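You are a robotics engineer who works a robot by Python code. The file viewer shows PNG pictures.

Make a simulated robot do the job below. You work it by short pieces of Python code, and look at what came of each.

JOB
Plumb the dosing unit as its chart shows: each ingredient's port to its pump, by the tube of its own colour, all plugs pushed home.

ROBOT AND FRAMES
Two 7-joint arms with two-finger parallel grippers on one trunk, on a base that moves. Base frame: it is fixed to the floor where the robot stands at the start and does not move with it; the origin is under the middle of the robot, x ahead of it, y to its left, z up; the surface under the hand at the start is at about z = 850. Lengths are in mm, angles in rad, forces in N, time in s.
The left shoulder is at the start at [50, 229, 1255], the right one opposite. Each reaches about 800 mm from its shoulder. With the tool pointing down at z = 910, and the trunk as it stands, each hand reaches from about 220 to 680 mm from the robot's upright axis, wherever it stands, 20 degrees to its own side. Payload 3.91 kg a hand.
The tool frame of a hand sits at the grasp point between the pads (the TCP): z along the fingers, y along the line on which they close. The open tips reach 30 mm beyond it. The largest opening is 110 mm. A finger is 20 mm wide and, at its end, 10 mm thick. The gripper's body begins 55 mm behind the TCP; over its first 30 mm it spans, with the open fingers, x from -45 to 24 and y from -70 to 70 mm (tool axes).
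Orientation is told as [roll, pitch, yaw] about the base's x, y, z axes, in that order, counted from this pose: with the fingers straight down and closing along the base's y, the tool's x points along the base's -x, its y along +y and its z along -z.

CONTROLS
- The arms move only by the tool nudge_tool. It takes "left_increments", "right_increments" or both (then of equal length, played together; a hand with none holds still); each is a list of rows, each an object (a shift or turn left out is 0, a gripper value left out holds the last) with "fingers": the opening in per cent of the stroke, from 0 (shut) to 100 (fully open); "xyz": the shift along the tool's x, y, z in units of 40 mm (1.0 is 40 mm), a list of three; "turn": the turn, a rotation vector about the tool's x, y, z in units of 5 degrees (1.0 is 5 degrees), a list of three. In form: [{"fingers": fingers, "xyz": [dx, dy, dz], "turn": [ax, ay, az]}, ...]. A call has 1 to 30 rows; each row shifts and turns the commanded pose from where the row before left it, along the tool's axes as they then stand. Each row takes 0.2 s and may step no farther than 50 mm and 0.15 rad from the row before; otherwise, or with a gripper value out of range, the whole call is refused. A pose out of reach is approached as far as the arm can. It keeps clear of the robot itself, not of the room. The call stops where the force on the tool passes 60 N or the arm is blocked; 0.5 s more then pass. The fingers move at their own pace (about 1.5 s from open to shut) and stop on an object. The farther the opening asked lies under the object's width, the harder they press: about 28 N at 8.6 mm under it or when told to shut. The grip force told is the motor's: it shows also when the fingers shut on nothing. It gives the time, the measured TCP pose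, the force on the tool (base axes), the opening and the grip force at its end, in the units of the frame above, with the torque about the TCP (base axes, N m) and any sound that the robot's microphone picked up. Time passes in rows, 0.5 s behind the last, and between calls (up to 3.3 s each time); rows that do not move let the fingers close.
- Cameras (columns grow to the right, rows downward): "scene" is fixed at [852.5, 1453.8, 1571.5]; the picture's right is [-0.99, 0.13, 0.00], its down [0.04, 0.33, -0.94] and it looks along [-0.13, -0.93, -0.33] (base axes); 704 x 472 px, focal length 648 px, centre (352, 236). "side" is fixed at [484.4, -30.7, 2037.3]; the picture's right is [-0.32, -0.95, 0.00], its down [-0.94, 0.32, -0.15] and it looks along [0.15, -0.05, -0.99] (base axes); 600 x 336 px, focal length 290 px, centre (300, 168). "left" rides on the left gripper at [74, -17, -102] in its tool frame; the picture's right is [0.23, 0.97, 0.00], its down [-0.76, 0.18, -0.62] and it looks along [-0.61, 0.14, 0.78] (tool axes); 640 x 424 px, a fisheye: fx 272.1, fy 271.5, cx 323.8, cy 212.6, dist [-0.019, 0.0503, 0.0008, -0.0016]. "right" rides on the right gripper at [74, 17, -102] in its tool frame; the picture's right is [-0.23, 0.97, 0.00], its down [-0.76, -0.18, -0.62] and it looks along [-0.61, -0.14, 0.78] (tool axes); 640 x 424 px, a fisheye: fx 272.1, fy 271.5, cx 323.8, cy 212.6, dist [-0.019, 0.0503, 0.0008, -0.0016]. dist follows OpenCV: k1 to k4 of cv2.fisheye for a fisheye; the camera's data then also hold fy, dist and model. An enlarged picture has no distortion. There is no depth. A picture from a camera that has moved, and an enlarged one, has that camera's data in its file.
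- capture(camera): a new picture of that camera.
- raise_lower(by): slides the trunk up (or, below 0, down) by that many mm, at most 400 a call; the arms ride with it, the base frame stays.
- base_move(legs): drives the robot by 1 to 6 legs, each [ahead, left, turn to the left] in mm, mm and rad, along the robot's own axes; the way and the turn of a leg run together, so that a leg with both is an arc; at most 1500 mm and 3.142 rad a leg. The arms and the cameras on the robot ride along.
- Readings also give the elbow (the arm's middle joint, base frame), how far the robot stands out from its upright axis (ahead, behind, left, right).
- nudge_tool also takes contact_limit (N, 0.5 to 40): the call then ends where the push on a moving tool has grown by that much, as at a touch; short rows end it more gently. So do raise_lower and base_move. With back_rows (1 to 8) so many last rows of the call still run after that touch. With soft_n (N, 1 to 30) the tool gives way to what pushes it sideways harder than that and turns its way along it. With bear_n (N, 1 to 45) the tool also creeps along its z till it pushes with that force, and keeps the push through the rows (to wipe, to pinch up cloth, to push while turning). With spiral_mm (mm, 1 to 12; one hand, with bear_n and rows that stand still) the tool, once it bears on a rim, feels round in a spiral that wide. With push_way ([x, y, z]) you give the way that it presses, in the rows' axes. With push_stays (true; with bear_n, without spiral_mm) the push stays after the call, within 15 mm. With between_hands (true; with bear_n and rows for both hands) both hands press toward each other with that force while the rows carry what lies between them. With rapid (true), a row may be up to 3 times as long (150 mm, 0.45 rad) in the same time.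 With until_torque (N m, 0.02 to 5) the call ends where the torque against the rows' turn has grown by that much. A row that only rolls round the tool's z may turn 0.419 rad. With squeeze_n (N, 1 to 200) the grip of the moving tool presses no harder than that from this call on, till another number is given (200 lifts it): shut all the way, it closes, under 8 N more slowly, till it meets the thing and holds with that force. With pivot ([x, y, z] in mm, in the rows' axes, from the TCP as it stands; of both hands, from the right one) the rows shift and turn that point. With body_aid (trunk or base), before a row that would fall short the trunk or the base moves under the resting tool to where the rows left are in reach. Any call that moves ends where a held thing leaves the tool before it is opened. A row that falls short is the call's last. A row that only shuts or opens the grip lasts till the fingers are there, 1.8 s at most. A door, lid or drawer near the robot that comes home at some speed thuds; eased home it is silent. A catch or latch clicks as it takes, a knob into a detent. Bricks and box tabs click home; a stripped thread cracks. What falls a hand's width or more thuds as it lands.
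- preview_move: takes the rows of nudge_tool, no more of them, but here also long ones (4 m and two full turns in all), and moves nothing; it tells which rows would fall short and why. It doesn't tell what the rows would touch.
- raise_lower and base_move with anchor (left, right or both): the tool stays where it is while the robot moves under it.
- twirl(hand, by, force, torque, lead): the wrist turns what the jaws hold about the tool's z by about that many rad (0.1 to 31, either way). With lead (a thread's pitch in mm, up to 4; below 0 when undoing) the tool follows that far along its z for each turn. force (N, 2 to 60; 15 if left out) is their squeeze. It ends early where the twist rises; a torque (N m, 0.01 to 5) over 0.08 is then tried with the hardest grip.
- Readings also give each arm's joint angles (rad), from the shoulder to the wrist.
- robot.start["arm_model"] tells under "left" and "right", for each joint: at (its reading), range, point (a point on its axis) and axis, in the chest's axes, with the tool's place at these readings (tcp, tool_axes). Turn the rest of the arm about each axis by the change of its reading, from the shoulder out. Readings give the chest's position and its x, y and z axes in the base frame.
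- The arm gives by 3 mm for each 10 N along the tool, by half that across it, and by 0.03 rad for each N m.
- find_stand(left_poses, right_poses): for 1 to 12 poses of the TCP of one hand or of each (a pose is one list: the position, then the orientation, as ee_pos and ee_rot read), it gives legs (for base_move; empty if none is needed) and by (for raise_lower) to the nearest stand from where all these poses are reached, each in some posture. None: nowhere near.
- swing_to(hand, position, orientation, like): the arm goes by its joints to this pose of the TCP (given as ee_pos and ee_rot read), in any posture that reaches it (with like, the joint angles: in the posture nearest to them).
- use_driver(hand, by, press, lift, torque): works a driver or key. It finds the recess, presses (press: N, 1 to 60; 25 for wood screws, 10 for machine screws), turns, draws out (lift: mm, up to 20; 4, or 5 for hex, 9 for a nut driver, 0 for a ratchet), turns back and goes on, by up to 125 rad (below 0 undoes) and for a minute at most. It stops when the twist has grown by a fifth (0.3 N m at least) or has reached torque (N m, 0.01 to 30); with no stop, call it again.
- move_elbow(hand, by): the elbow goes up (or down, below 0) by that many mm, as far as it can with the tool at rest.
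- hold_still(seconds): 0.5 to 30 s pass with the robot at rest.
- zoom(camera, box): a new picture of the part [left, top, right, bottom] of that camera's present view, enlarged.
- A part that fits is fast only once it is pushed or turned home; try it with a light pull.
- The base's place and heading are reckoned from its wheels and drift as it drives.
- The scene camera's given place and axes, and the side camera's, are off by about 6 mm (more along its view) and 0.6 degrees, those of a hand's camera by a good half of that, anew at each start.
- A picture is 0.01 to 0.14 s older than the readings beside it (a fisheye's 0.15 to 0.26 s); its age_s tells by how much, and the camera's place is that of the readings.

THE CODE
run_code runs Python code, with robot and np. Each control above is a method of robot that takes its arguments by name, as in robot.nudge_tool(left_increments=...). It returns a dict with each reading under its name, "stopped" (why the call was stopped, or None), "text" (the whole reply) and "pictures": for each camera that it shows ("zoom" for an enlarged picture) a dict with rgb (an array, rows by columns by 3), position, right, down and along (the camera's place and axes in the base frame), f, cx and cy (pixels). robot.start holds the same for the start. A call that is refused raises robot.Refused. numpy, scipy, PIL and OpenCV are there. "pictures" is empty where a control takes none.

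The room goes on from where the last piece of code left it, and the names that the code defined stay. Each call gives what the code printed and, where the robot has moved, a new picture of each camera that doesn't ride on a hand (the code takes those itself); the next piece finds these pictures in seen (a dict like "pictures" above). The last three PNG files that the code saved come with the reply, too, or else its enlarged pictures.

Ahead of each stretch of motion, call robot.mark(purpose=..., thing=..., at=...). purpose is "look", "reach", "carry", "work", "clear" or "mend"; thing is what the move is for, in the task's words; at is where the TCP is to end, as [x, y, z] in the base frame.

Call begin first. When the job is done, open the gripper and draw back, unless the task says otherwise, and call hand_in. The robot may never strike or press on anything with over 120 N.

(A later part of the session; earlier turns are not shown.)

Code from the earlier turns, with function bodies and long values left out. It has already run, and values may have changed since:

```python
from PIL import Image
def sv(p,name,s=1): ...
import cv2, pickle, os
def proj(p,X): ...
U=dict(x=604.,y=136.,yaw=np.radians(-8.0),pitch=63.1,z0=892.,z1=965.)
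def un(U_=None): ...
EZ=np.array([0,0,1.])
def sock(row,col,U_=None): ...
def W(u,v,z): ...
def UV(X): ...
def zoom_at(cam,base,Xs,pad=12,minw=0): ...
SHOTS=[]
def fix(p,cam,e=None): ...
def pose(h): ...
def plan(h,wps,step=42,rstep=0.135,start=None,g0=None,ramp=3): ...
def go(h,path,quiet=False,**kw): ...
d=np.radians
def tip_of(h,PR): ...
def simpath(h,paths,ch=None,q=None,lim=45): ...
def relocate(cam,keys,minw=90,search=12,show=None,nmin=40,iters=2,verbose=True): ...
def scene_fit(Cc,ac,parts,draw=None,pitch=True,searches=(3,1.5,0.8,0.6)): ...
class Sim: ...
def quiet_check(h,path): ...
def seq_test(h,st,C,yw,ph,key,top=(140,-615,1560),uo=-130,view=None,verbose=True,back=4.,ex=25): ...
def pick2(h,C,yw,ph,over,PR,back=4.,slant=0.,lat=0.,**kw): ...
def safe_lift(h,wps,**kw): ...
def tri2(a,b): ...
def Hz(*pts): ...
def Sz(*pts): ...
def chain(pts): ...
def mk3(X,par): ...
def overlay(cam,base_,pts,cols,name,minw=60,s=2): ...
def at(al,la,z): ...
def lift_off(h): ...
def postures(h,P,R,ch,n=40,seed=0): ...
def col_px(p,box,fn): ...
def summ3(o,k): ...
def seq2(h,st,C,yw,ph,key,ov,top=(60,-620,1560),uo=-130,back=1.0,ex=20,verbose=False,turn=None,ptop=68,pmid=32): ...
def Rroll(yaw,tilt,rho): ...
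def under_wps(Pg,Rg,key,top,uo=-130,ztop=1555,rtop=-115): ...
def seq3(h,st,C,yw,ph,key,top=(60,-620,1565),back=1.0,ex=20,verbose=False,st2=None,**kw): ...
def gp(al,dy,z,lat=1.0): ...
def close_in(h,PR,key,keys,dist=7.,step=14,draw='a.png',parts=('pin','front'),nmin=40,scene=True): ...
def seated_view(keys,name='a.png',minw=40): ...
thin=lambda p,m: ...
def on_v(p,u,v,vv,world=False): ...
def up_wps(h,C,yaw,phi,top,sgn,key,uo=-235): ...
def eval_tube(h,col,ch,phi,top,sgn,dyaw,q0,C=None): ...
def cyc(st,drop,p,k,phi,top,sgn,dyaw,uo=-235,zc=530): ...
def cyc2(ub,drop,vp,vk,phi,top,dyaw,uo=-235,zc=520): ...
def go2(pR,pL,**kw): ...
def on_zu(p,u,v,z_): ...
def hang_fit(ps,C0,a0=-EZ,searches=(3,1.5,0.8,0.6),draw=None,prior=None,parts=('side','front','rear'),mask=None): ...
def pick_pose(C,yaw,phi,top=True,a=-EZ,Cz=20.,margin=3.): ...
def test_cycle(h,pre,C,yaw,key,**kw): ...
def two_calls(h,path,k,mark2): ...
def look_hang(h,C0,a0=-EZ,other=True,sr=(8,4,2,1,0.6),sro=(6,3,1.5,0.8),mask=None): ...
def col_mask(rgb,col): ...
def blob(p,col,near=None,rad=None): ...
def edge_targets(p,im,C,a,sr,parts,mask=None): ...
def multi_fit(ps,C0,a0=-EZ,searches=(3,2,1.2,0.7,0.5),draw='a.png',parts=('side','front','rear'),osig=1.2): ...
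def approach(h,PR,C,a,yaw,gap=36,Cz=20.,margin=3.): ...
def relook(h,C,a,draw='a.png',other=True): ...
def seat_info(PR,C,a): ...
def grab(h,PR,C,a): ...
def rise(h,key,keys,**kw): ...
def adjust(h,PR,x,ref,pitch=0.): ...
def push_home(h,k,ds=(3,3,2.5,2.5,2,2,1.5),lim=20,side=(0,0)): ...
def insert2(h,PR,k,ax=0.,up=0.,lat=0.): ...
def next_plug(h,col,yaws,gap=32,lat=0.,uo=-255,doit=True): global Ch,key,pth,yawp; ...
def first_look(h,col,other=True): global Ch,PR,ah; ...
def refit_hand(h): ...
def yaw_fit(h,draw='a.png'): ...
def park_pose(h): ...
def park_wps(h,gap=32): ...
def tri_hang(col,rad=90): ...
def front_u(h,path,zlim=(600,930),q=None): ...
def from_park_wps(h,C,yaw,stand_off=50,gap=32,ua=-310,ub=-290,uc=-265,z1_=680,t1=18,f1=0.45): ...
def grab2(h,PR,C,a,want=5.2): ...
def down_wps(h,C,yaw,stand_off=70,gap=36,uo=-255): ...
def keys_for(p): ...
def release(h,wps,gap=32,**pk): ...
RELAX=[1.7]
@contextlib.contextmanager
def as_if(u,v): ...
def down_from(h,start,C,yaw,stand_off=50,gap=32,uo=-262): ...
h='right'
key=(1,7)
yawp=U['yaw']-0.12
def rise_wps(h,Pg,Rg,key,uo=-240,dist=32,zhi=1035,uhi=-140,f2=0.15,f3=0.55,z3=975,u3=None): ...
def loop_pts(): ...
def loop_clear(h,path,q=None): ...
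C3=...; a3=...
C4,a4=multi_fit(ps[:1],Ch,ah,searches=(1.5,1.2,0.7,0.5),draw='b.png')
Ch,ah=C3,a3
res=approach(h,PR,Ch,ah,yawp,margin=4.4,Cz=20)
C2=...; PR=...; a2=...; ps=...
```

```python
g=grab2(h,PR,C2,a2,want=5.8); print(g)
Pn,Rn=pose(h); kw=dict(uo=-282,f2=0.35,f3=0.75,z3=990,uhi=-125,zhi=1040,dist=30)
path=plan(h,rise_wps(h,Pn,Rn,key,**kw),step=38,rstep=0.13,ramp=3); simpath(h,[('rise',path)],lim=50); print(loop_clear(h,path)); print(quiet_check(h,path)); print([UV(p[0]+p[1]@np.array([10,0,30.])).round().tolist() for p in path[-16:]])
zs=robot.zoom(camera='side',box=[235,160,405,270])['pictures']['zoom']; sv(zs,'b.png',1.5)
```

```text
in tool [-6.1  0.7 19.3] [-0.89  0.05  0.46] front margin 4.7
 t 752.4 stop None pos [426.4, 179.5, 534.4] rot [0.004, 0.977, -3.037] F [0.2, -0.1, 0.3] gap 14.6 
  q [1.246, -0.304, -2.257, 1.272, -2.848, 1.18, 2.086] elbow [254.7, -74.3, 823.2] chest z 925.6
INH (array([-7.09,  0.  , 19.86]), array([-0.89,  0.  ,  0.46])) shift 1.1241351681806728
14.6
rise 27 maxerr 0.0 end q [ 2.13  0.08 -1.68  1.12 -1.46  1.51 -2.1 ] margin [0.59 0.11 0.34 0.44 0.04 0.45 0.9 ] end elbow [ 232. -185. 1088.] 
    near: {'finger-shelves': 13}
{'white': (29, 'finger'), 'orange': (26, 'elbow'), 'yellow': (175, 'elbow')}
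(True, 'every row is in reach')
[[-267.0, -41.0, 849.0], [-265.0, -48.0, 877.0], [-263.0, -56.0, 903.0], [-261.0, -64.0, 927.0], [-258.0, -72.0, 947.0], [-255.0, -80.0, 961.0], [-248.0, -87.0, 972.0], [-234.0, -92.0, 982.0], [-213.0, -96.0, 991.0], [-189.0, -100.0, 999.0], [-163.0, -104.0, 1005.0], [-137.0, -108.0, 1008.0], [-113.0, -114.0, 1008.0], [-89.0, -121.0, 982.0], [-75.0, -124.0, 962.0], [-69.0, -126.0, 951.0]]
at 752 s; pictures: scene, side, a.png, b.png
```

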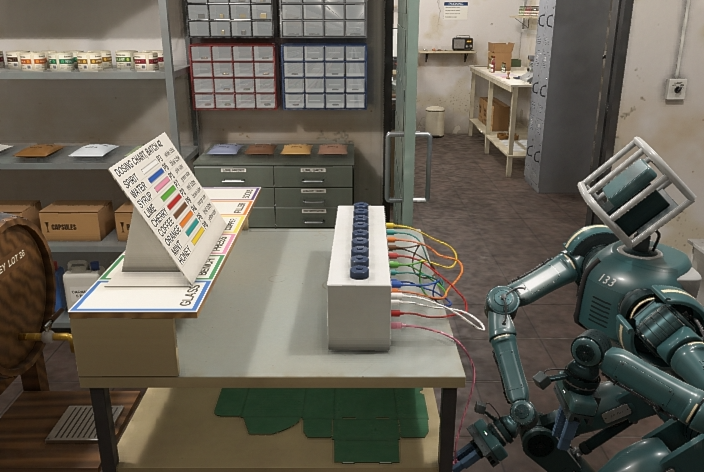

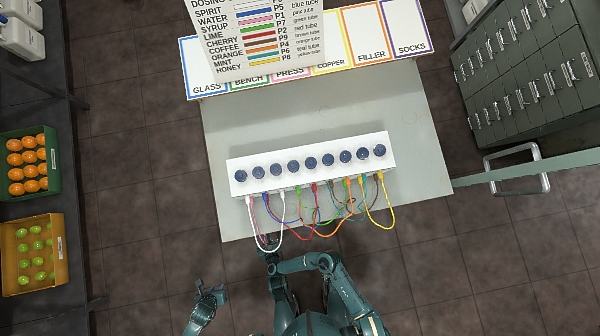

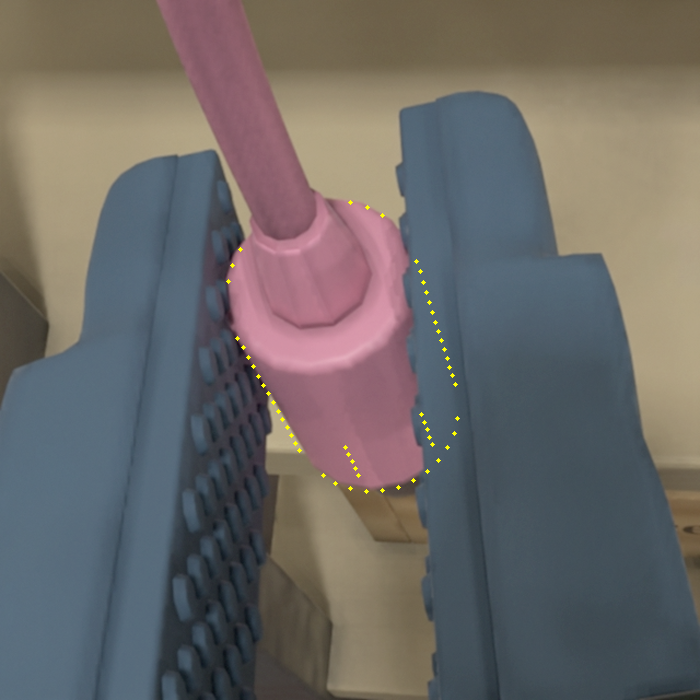

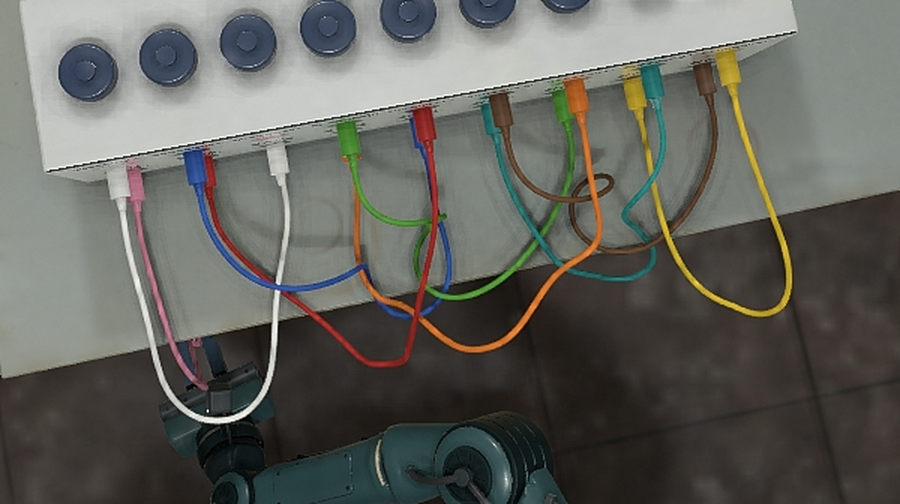

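```python
ringkeys=keys_for(3)
PR=rise(h,key,ringkeys,**kw)
if PR is not None:
    tp,aw=tip_of(h,PR); x=scene_fit(tp-28*aw,aw,('pin','front'),draw='a.png',pitch=False,searches=(4,2,1,0.6))
```

```text
rise 27 maxerr 0.0 end q [ 2.13  0.08 -1.68  1.12 -1.46  1.51 -2.1 ] margin [0.59 0.11 0.34 0.44 0.04 0.45 0.9 ] end elbow [ 232. -185. 1088.] 
    near: {'finger-shelves': 13}
preview 28 rows: every row is in reach
 t 758.2 stop None pos [510.8, 24.8, 983.1] rot [0.002, -0.479, -0.143] F [-0.1, -0.5, -0.3] gap 14.6 
  q [2.047, 0.082, -1.545, 1.124, -1.583, 1.59, -2.105] elbow [241.3, -189.5, 1069.4] chest z 924.3
  err [ 0.25 -0.11  0.56] [ 1.6 -1.3  4.5]
right (1, 1) [ 0.  -0.1] n56; (1, 2) [0. 0.] n56; (1, 3) [ 0.3 -0. ] n26 REJ; (1, 4) [0.2 0.1] n23 REJ; (1, 5) [ 0. -0.] n57; (0, 2) [0. 0.] n50; (0, 3) [-0.2  0. ] n37 REJ; (0, 4) [-0.  0.] n56
  U x,y,yaw 601.6 138.9 -0.1467 z0 892.0 e [ 1.06 -0.05 -0.2  -0.16  0.98 -0.4 ]
tip-socket (in,left,up) [-28.72  -0.28   3.39] axis yaw,pitch deg [0.22 0.07]
tip-socket (in,left,up) [-29.73   0.38   3.4 ] axis yaw,pitch deg [0.2  0.06]
scene fit up,axial [-1.44 -2.91] pitch deg -1.1 14 16
scene fit up,axial [-1.52 -2.97] pitch deg -0.0 12 16
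at 759 s; pictures: scene, side, c.png, b.png, a.png
```

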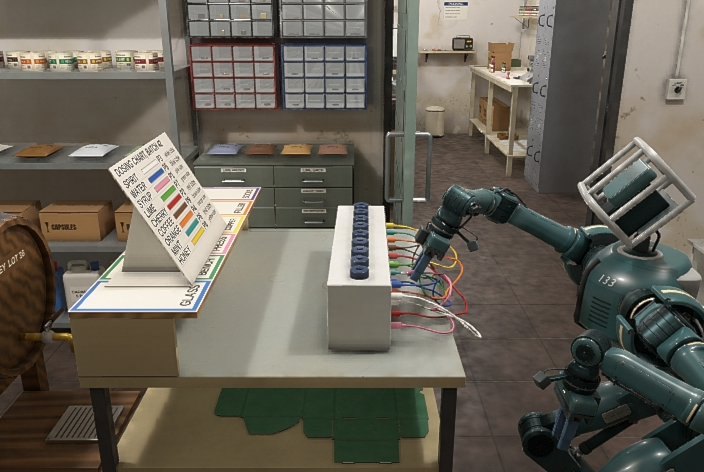

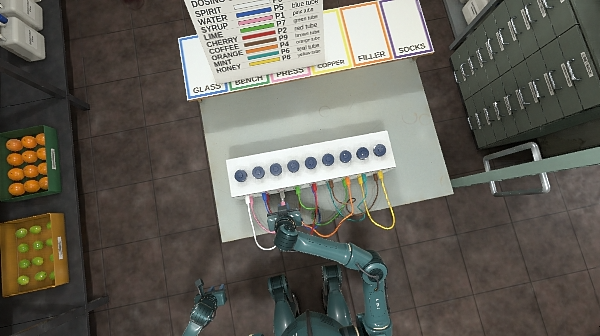

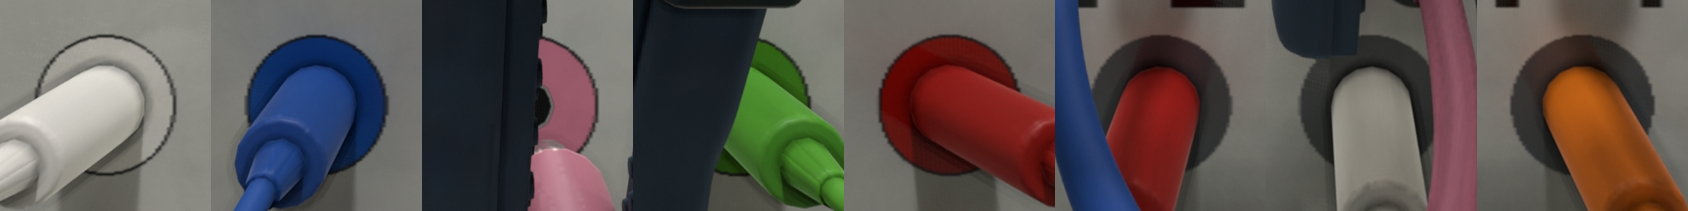

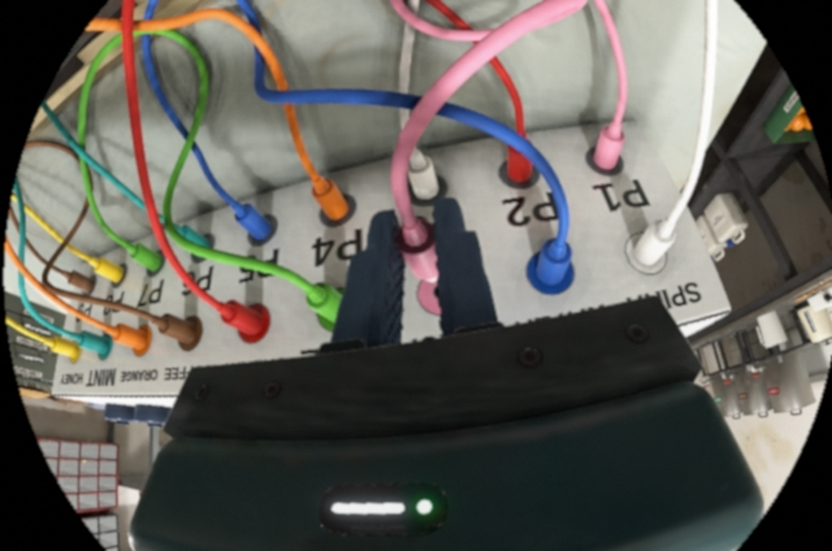

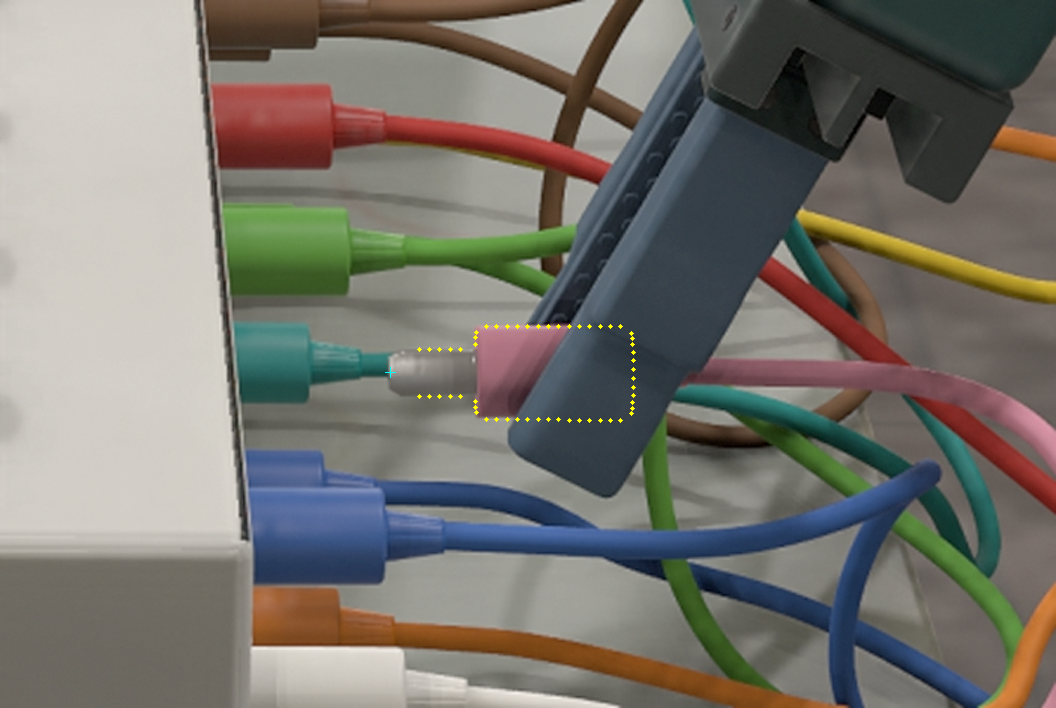

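```python
adjust(h,PR,[-1.35,-3.05],[-1.05,-1.45])
PR=close_in(h,PR,key,ringkeys)
```

```text
INH (array([-6.95, -0.  , 20.13]), array([-0.89, -0.  ,  0.46]))
INH [-5.53 -0.   19.39] front margin 4.2
 t 759.7 stop None pos [534.6, 22.3, 979.5] rot [0.002, -0.478, -0.145] F [0.1, 0.3, -0.4] gap 14.6 
  q [2.026, 0.031, -1.555, 0.991, -1.595, 1.569, -2.183] elbow [248.3, -174.5, 1058.7] chest z 924.3
right (1, 1) [0.1 0. ] n57; (1, 2) [0.1 0. ] n57; (1, 3) [ 0.3 -0.1] n28 REJ; (1, 4) [ 0. -0.] n46; (1, 5) [ 0.  -0.1] n57; (0, 2) [0.1 0. ] n57; (0, 3) [-0.2 -0. ] n40; (0, 4) [0. 0.] n57
  U x,y,yaw 601.7 138.7 -0.1469 z0 892.0 e [ 0.76 -0.52 -1.12  0.54  1.14  0.64]
tip-socket (in,left,up) [-6.74  0.6  -0.19] axis yaw,pitch deg [ 0.14 -0.08]
tip-socket (in,left,up) [-7.43  1.31 -0.27] axis yaw,pitch deg [0.16 0.  ]
  clearance {'finger-unit': 26}
scene fit up,axial [-1.09 -1.61] pitch deg -0.0 13 16
at 760 s; pictures: scene, side, a.png, b.png
```

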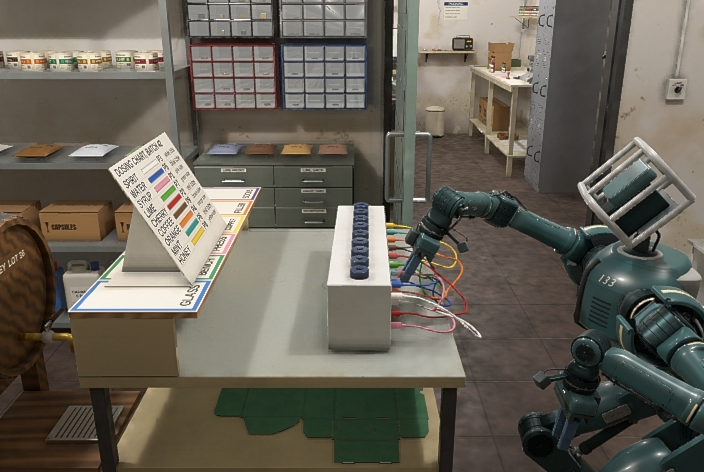

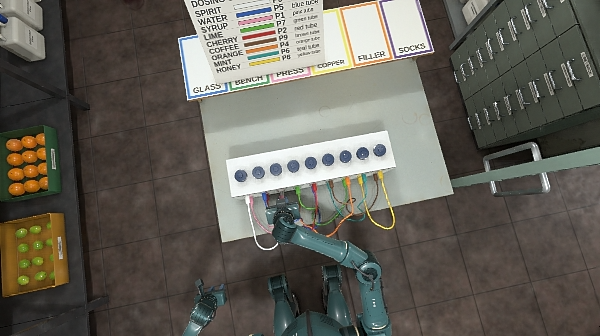

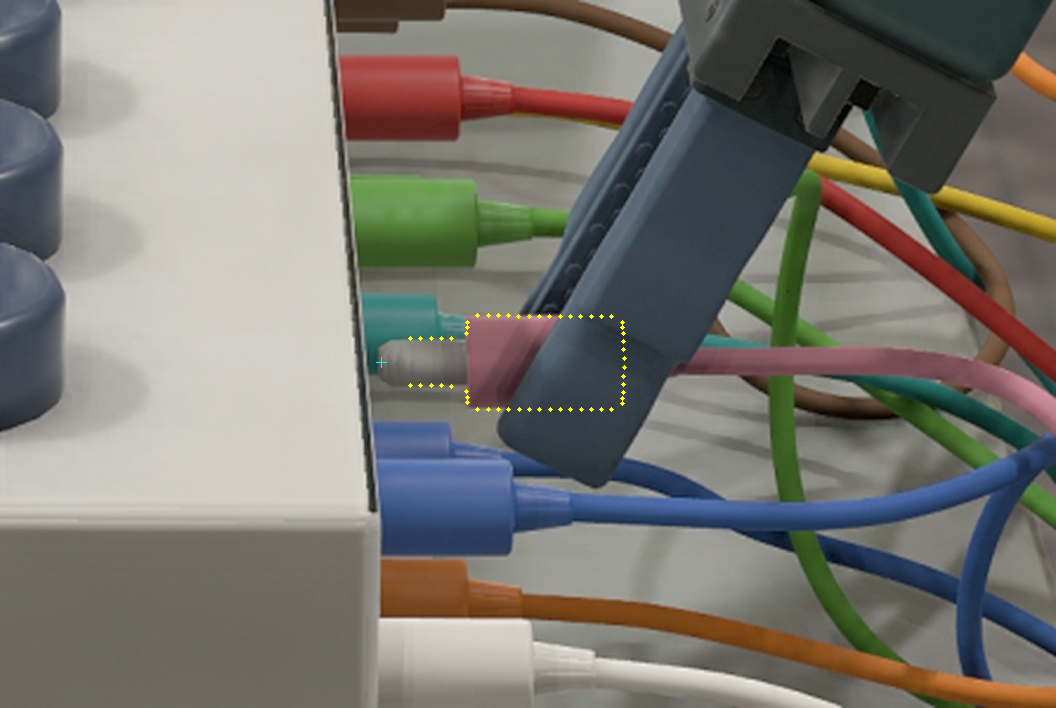

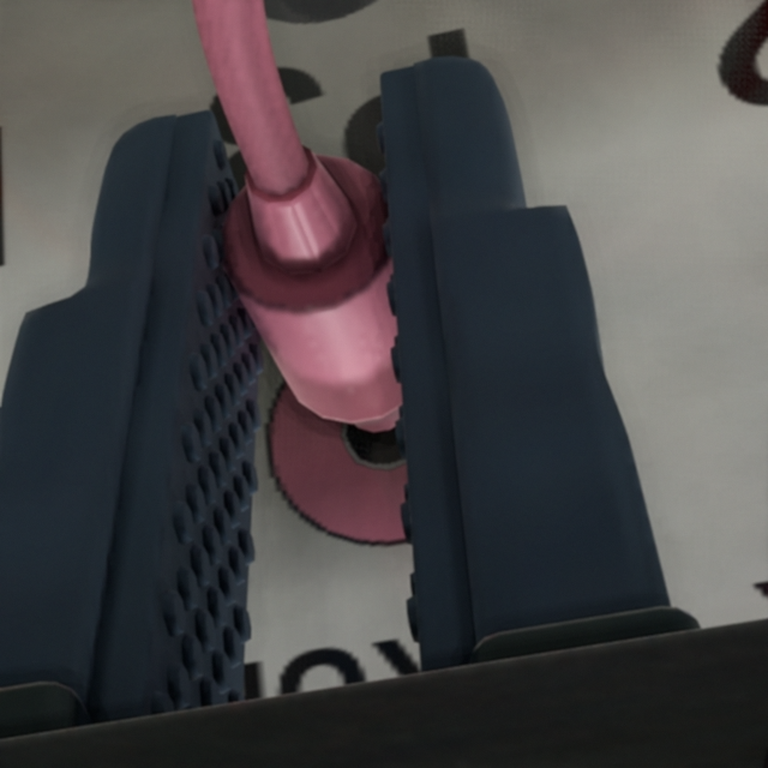

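```python
ok=insert2(h,PR,key,lat=-0.1,ax=0.); print(ok); seated_view([(1,3),(1,2),(1,4)],'c.png',minw=60)
b=robot.capture(camera=h)['pictures'][h]; sv(b,'b.png',1.3)
```

```text
feel: stop False F [-3.02  0.56  1.1 ] depth 7.4
tip-socket (in,left,up) [ 6.66  0.18 -1.71] axis yaw,pitch deg [ 0.05 -0.05]
  push F [-19.57  -4.41  -2.8 ] stop False ['heard: snap']
tip-socket (in,left,up) [14.35 -0.31 -1.13] axis yaw,pitch deg [-0.2  -0.91]
  pull F [ 0.25  1.05 -0.4 ] []
  pull F [4.47 0.56 1.5 ] []
tip-socket (in,left,up) [13.95 -0.78 -2.06] axis yaw,pitch deg [-0.13  0.29]
True
at 765 s; pictures: scene, side, c.png, b.png
```

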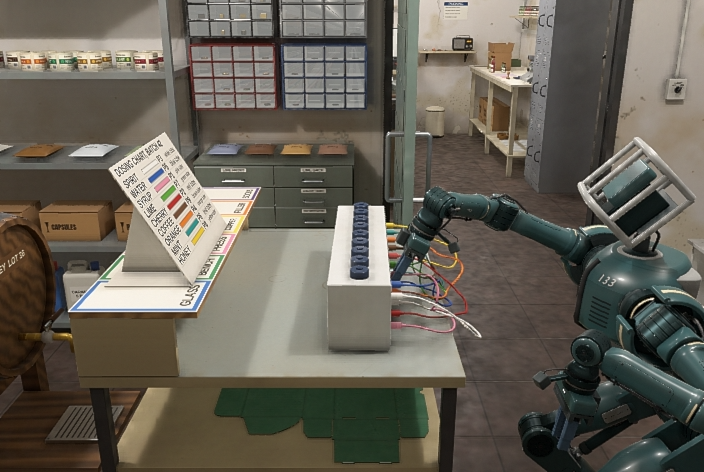

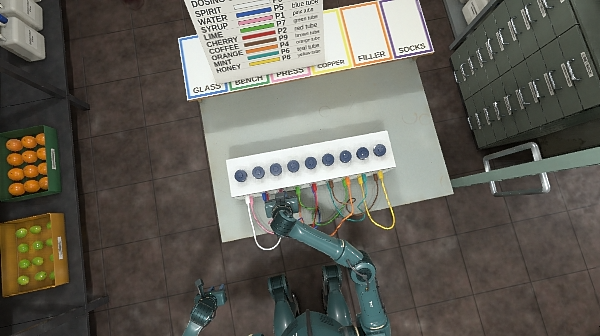

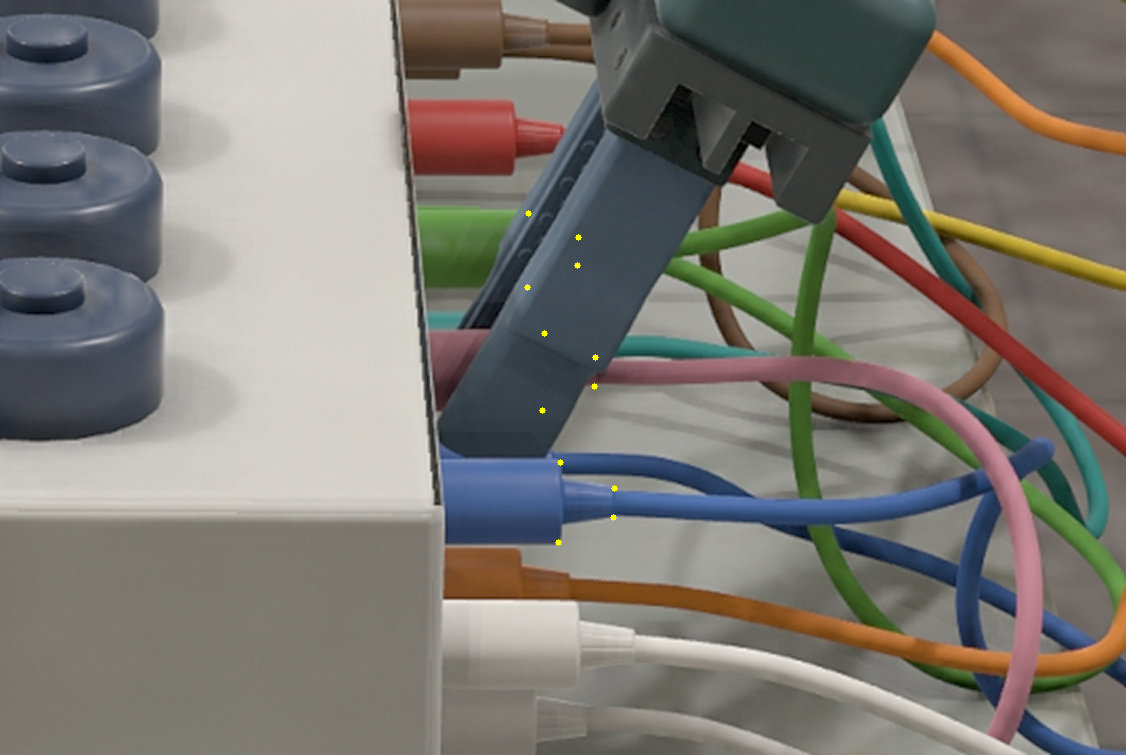

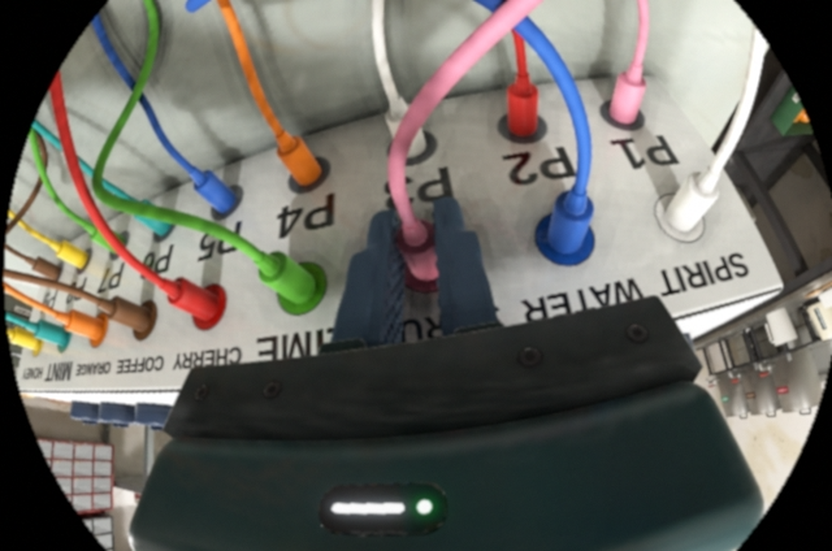

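```python
RELAX[0]=0.5; y0=U['yaw']
pth=release(h,[(W(-135,-145,1045),Rroll(y0,d(30),-d(180)),60),(W(-255,-260,1075),Rroll(y0,d(30),-d(180)),60)],gap=32,step=42); RELAX[0]=0
simpath(h,[('back',pth)],lim=60); ok,tx=quiet_check(h,pth); print(tx)
if ok:
    robot.mark(purpose='clear',thing='pink plug in its port',at=[float(v) for v in pth[-1][0]])
    r=go(h,pth); print([l for l in r['text'].split('\n') if 'heard' in l])
    seated_view([(r_,k) for r_ in(0,1) for k in range(1,10)],'c.png',minw=60)
    b=robot.capture(camera=h)['pictures'][h]; sv(b,'b.png',1.6)
    zs=robot.zoom(camera='side',box=[228,150,408,265])['pictures']['zoom']; sv(zs,'a.png',1.8)
```

```text
back 12 maxerr 0.0 end q [ 2.48  0.61 -1.54  1.82 -1.2   1.74 -1.9 ] margin [0.48 0.38 0.93 0.7  1.3  0.27 0.74] end elbow [ 109. -327. 1134.] 
    near: {'finger-unit': 3, 'box-unit': 41, 'body-unit': 41, 'wrist-unit': 58}
every row is in reach
 t 767.6 stop None pos [309.8, -79.6, 1078.7] rot [-0.002, -0.517, -0.147] F [1.0, -0.5, 0.0] gap 59.6 
  q [2.428, 0.6, -1.466, 1.799, -1.223, 1.792, -1.89] elbow [117.9, -324.3, 1125.9] chest z 924.5
  err [-1.63  1.53  3.7 ] [-0.8  6.8 -1.1]
[]
at 768 s; pictures: scene, side, c.png, b.png, a.png
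```

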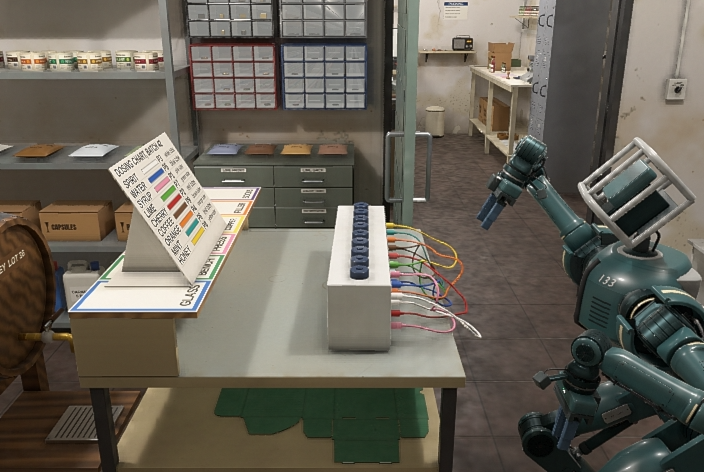

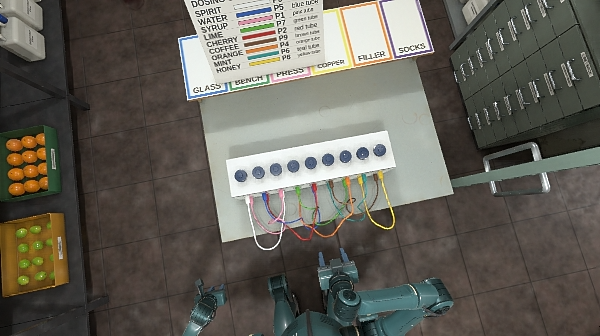

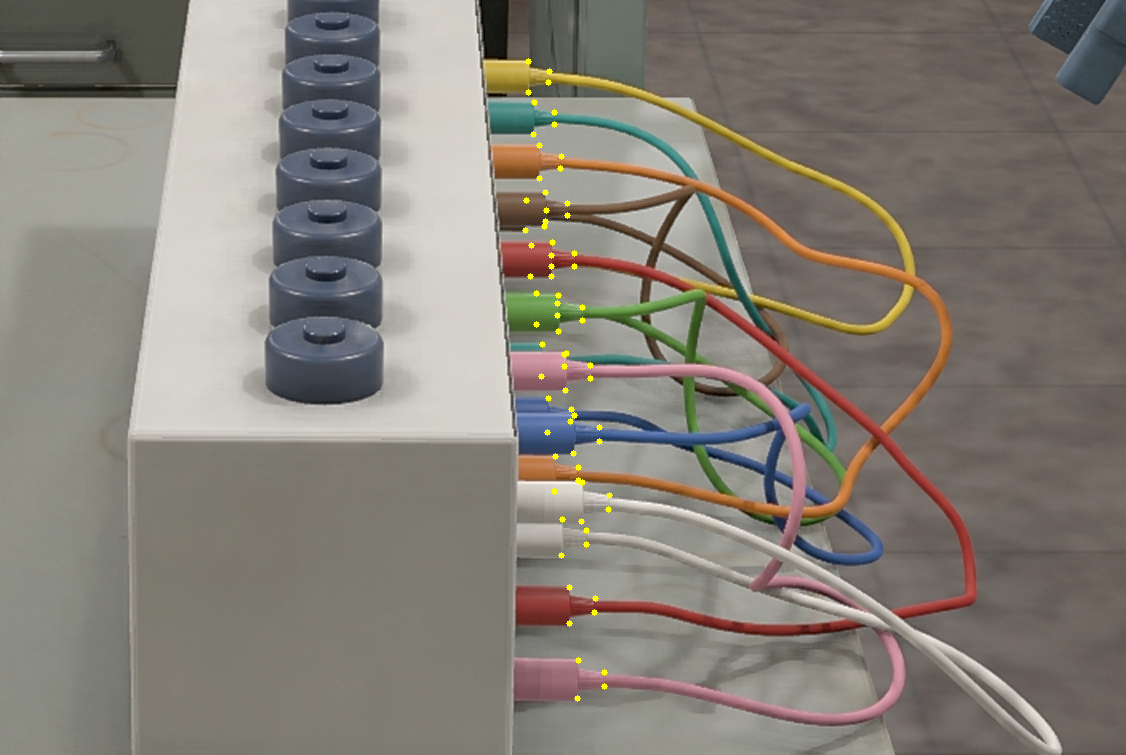

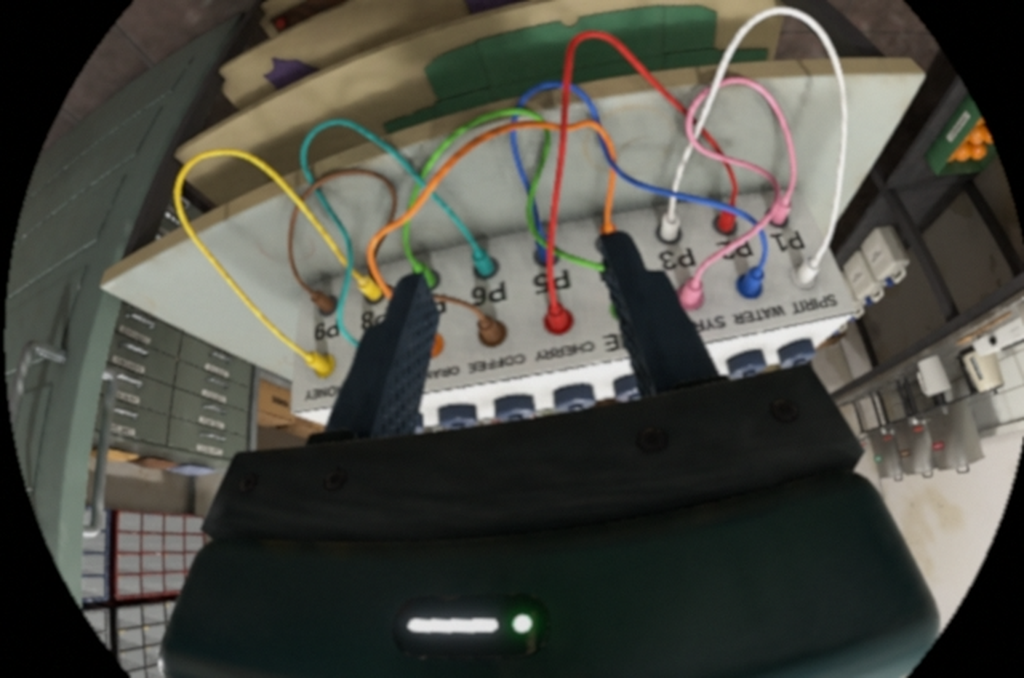

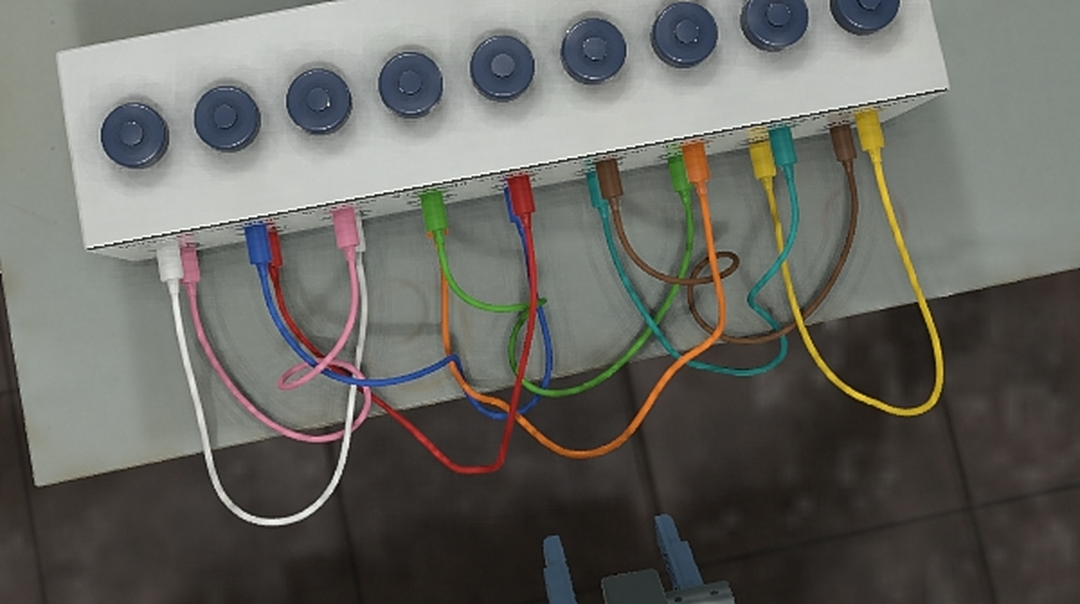

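```python
seated_view([(1,k) for k in range(1,5)]+[(0,k) for k in range(1,7)],'a.png',minw=60)
b=robot.capture(camera='right')['pictures']['right']; si,b=relocate('right',[(1,k) for k in range(1,10)]+[(0,k) for k in range(1,10)],iters=2,search=6)
bf=fix(b,'right',SHOTS[si]['e']); n,t=un(); rows=[]
for r_ in(1,0):
    tl=[]
    for k in range(1,10):
        s_=sock(r_,k); z=fix(zoom_at('right',bf,np.array([s_+EZ*20+t*20,s_-n*40-EZ*20-t*20]),pad=3,minw=40),'right',SHOTS[si]['e']); im=(255*(z['rgb']/255.)**0.7).astype(np.uint8).copy()
        for a_ in np.linspace(0,2*np.pi,14,endpoint=False):
            q_=proj(z,s_-n*26+8*(t*np.cos(a_)+EZ*np.sin(a_)))[0]; cv2.circle(im,(int(q_[0]),int(q_[1])),3,(255,0,255),-1)
        c_=proj(z,s_-n*15)[0]; sc=z['f']/np.linalg.norm(s_-np.array(z['position'])); kk=200/(55*sc)
        tl.append(cv2.warpAffine(im,np.float32([[-kk,0,100+kk*c_[0]],[0,-kk,100+kk*c_[1]]]),(200,200),flags=cv2.INTER_AREA))
    rows.append(np.hstack(tl))
Image.fromarray(np.vstack(rows)).save('b.png')
zs=robot.zoom(camera='side',box=[195,0,345,85])['pictures']['zoom']; z2=robot.zoom(camera='scene',box=[95,125,245,290])['pictures']['zoom']
A=zs['rgb'].astype(np.uint8); B=z2['rgb'].astype(np.uint8); H=600
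Image.fromarray(np.hstack([cv2.resize(A,(int(A.shape[1]*H/A.shape[0]),H)),cv2.resize(B,(int(B.shape[1]*H/B.shape[0]),H))])).save('c.png')
```

```text
right (1, 1) [ 0.  -0.1] n57; (1, 2) [ 0.1 -0.1] n57; (1, 3) [-0.1  0. ] n37 REJ; (1, 4) [ 0.3 -0. ] n21 REJ; (1, 5) [0.1 0. ] n57; (1, 6) [ 0.  -0.1] n58; (1, 7) [-0.1 -0.1] n39 REJ; (1, 8) none; (1, 9) [-0.2 -0. ] n57; (0, 1) [-0.1  0.2] n47; (0, 2) [0. 0.] n58; (0, 3) [-0.1  0.1] n56; (0, 4) [0. 0.] n28 REJ; (0, 5) [0. 0.] n44; (0, 6) [0.1 0.1] n56; (0, 7) [-0.2 -0.1] n33 REJ; (0, 8) [-0.1 -0. ] n34 REJ; (0, 9) [-0.1 -0. ] n58
  U x,y,yaw 601.6 138.7 -0.1466 z0 892.0 e [ 5.09 -1.43  1.32  0.26  1.56  0.45]
at 768 s; pictures: a.png, b.png, c.png
```

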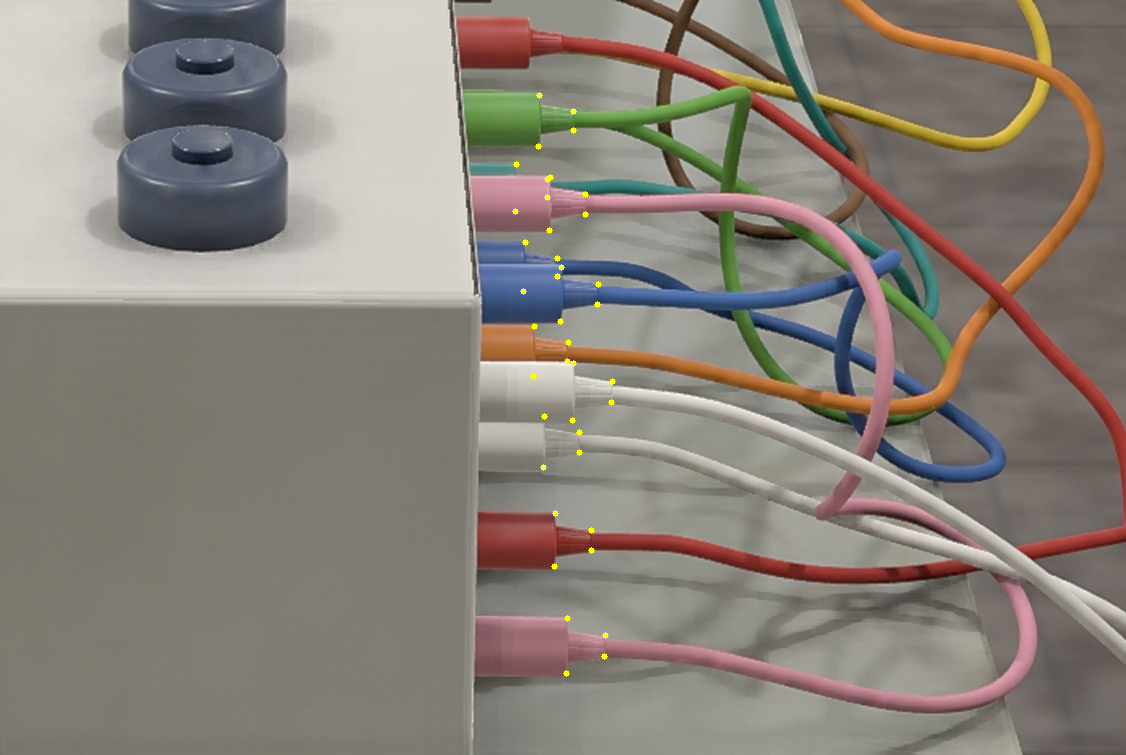

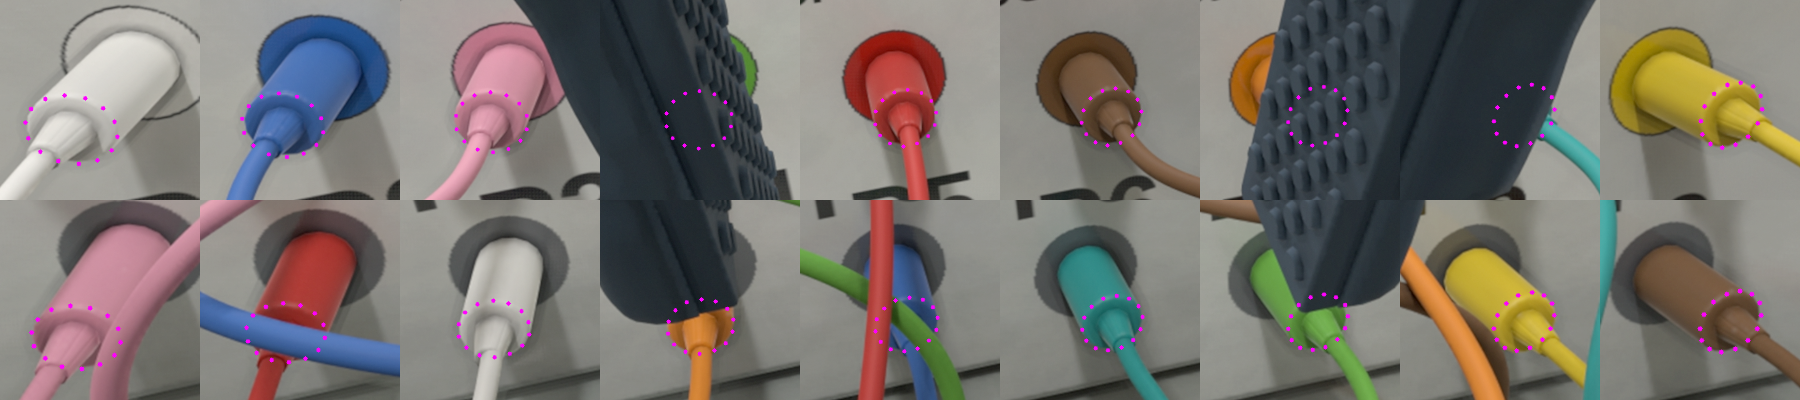

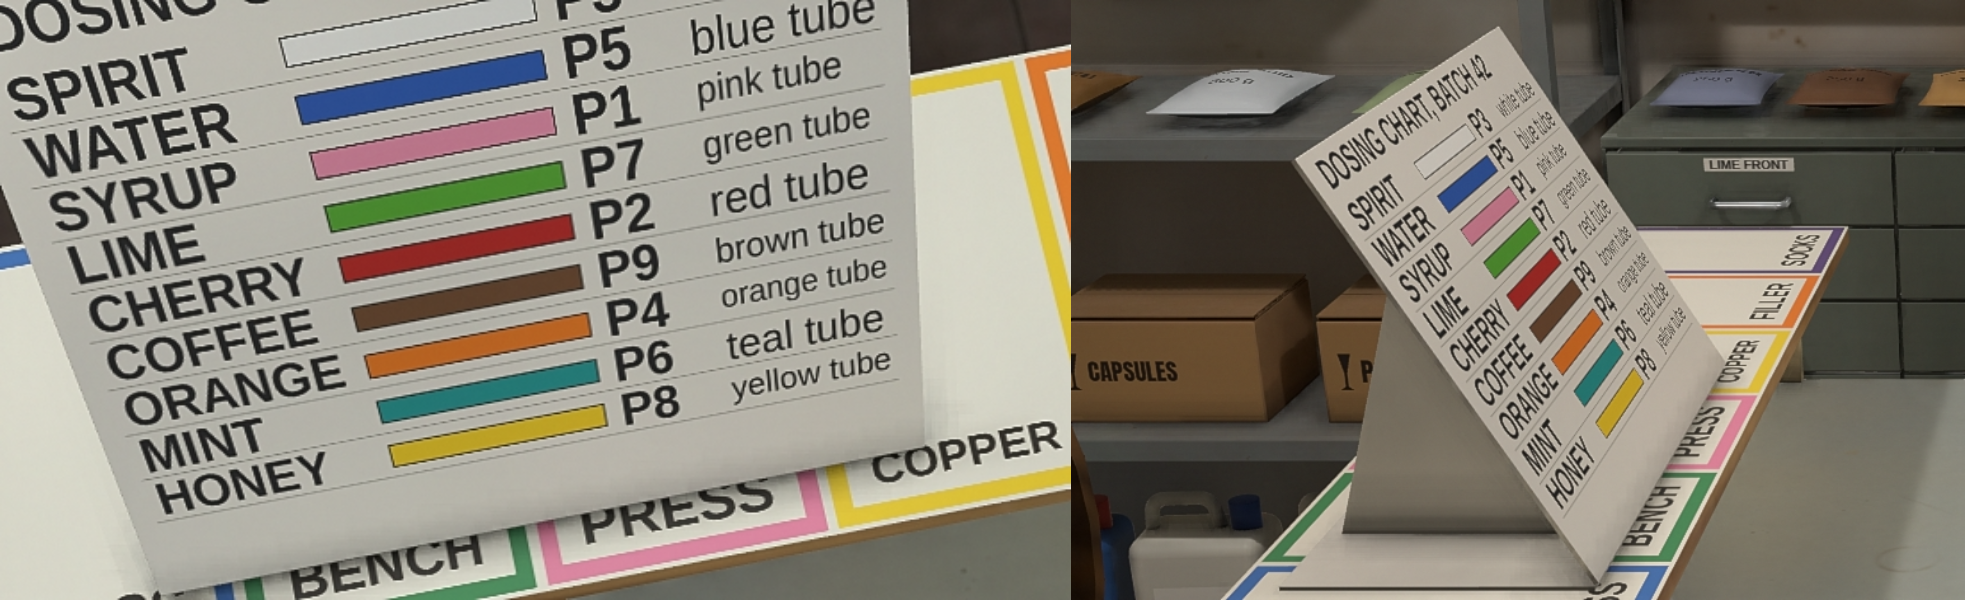

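Request:
hand_in()

```text
Handed in.
```

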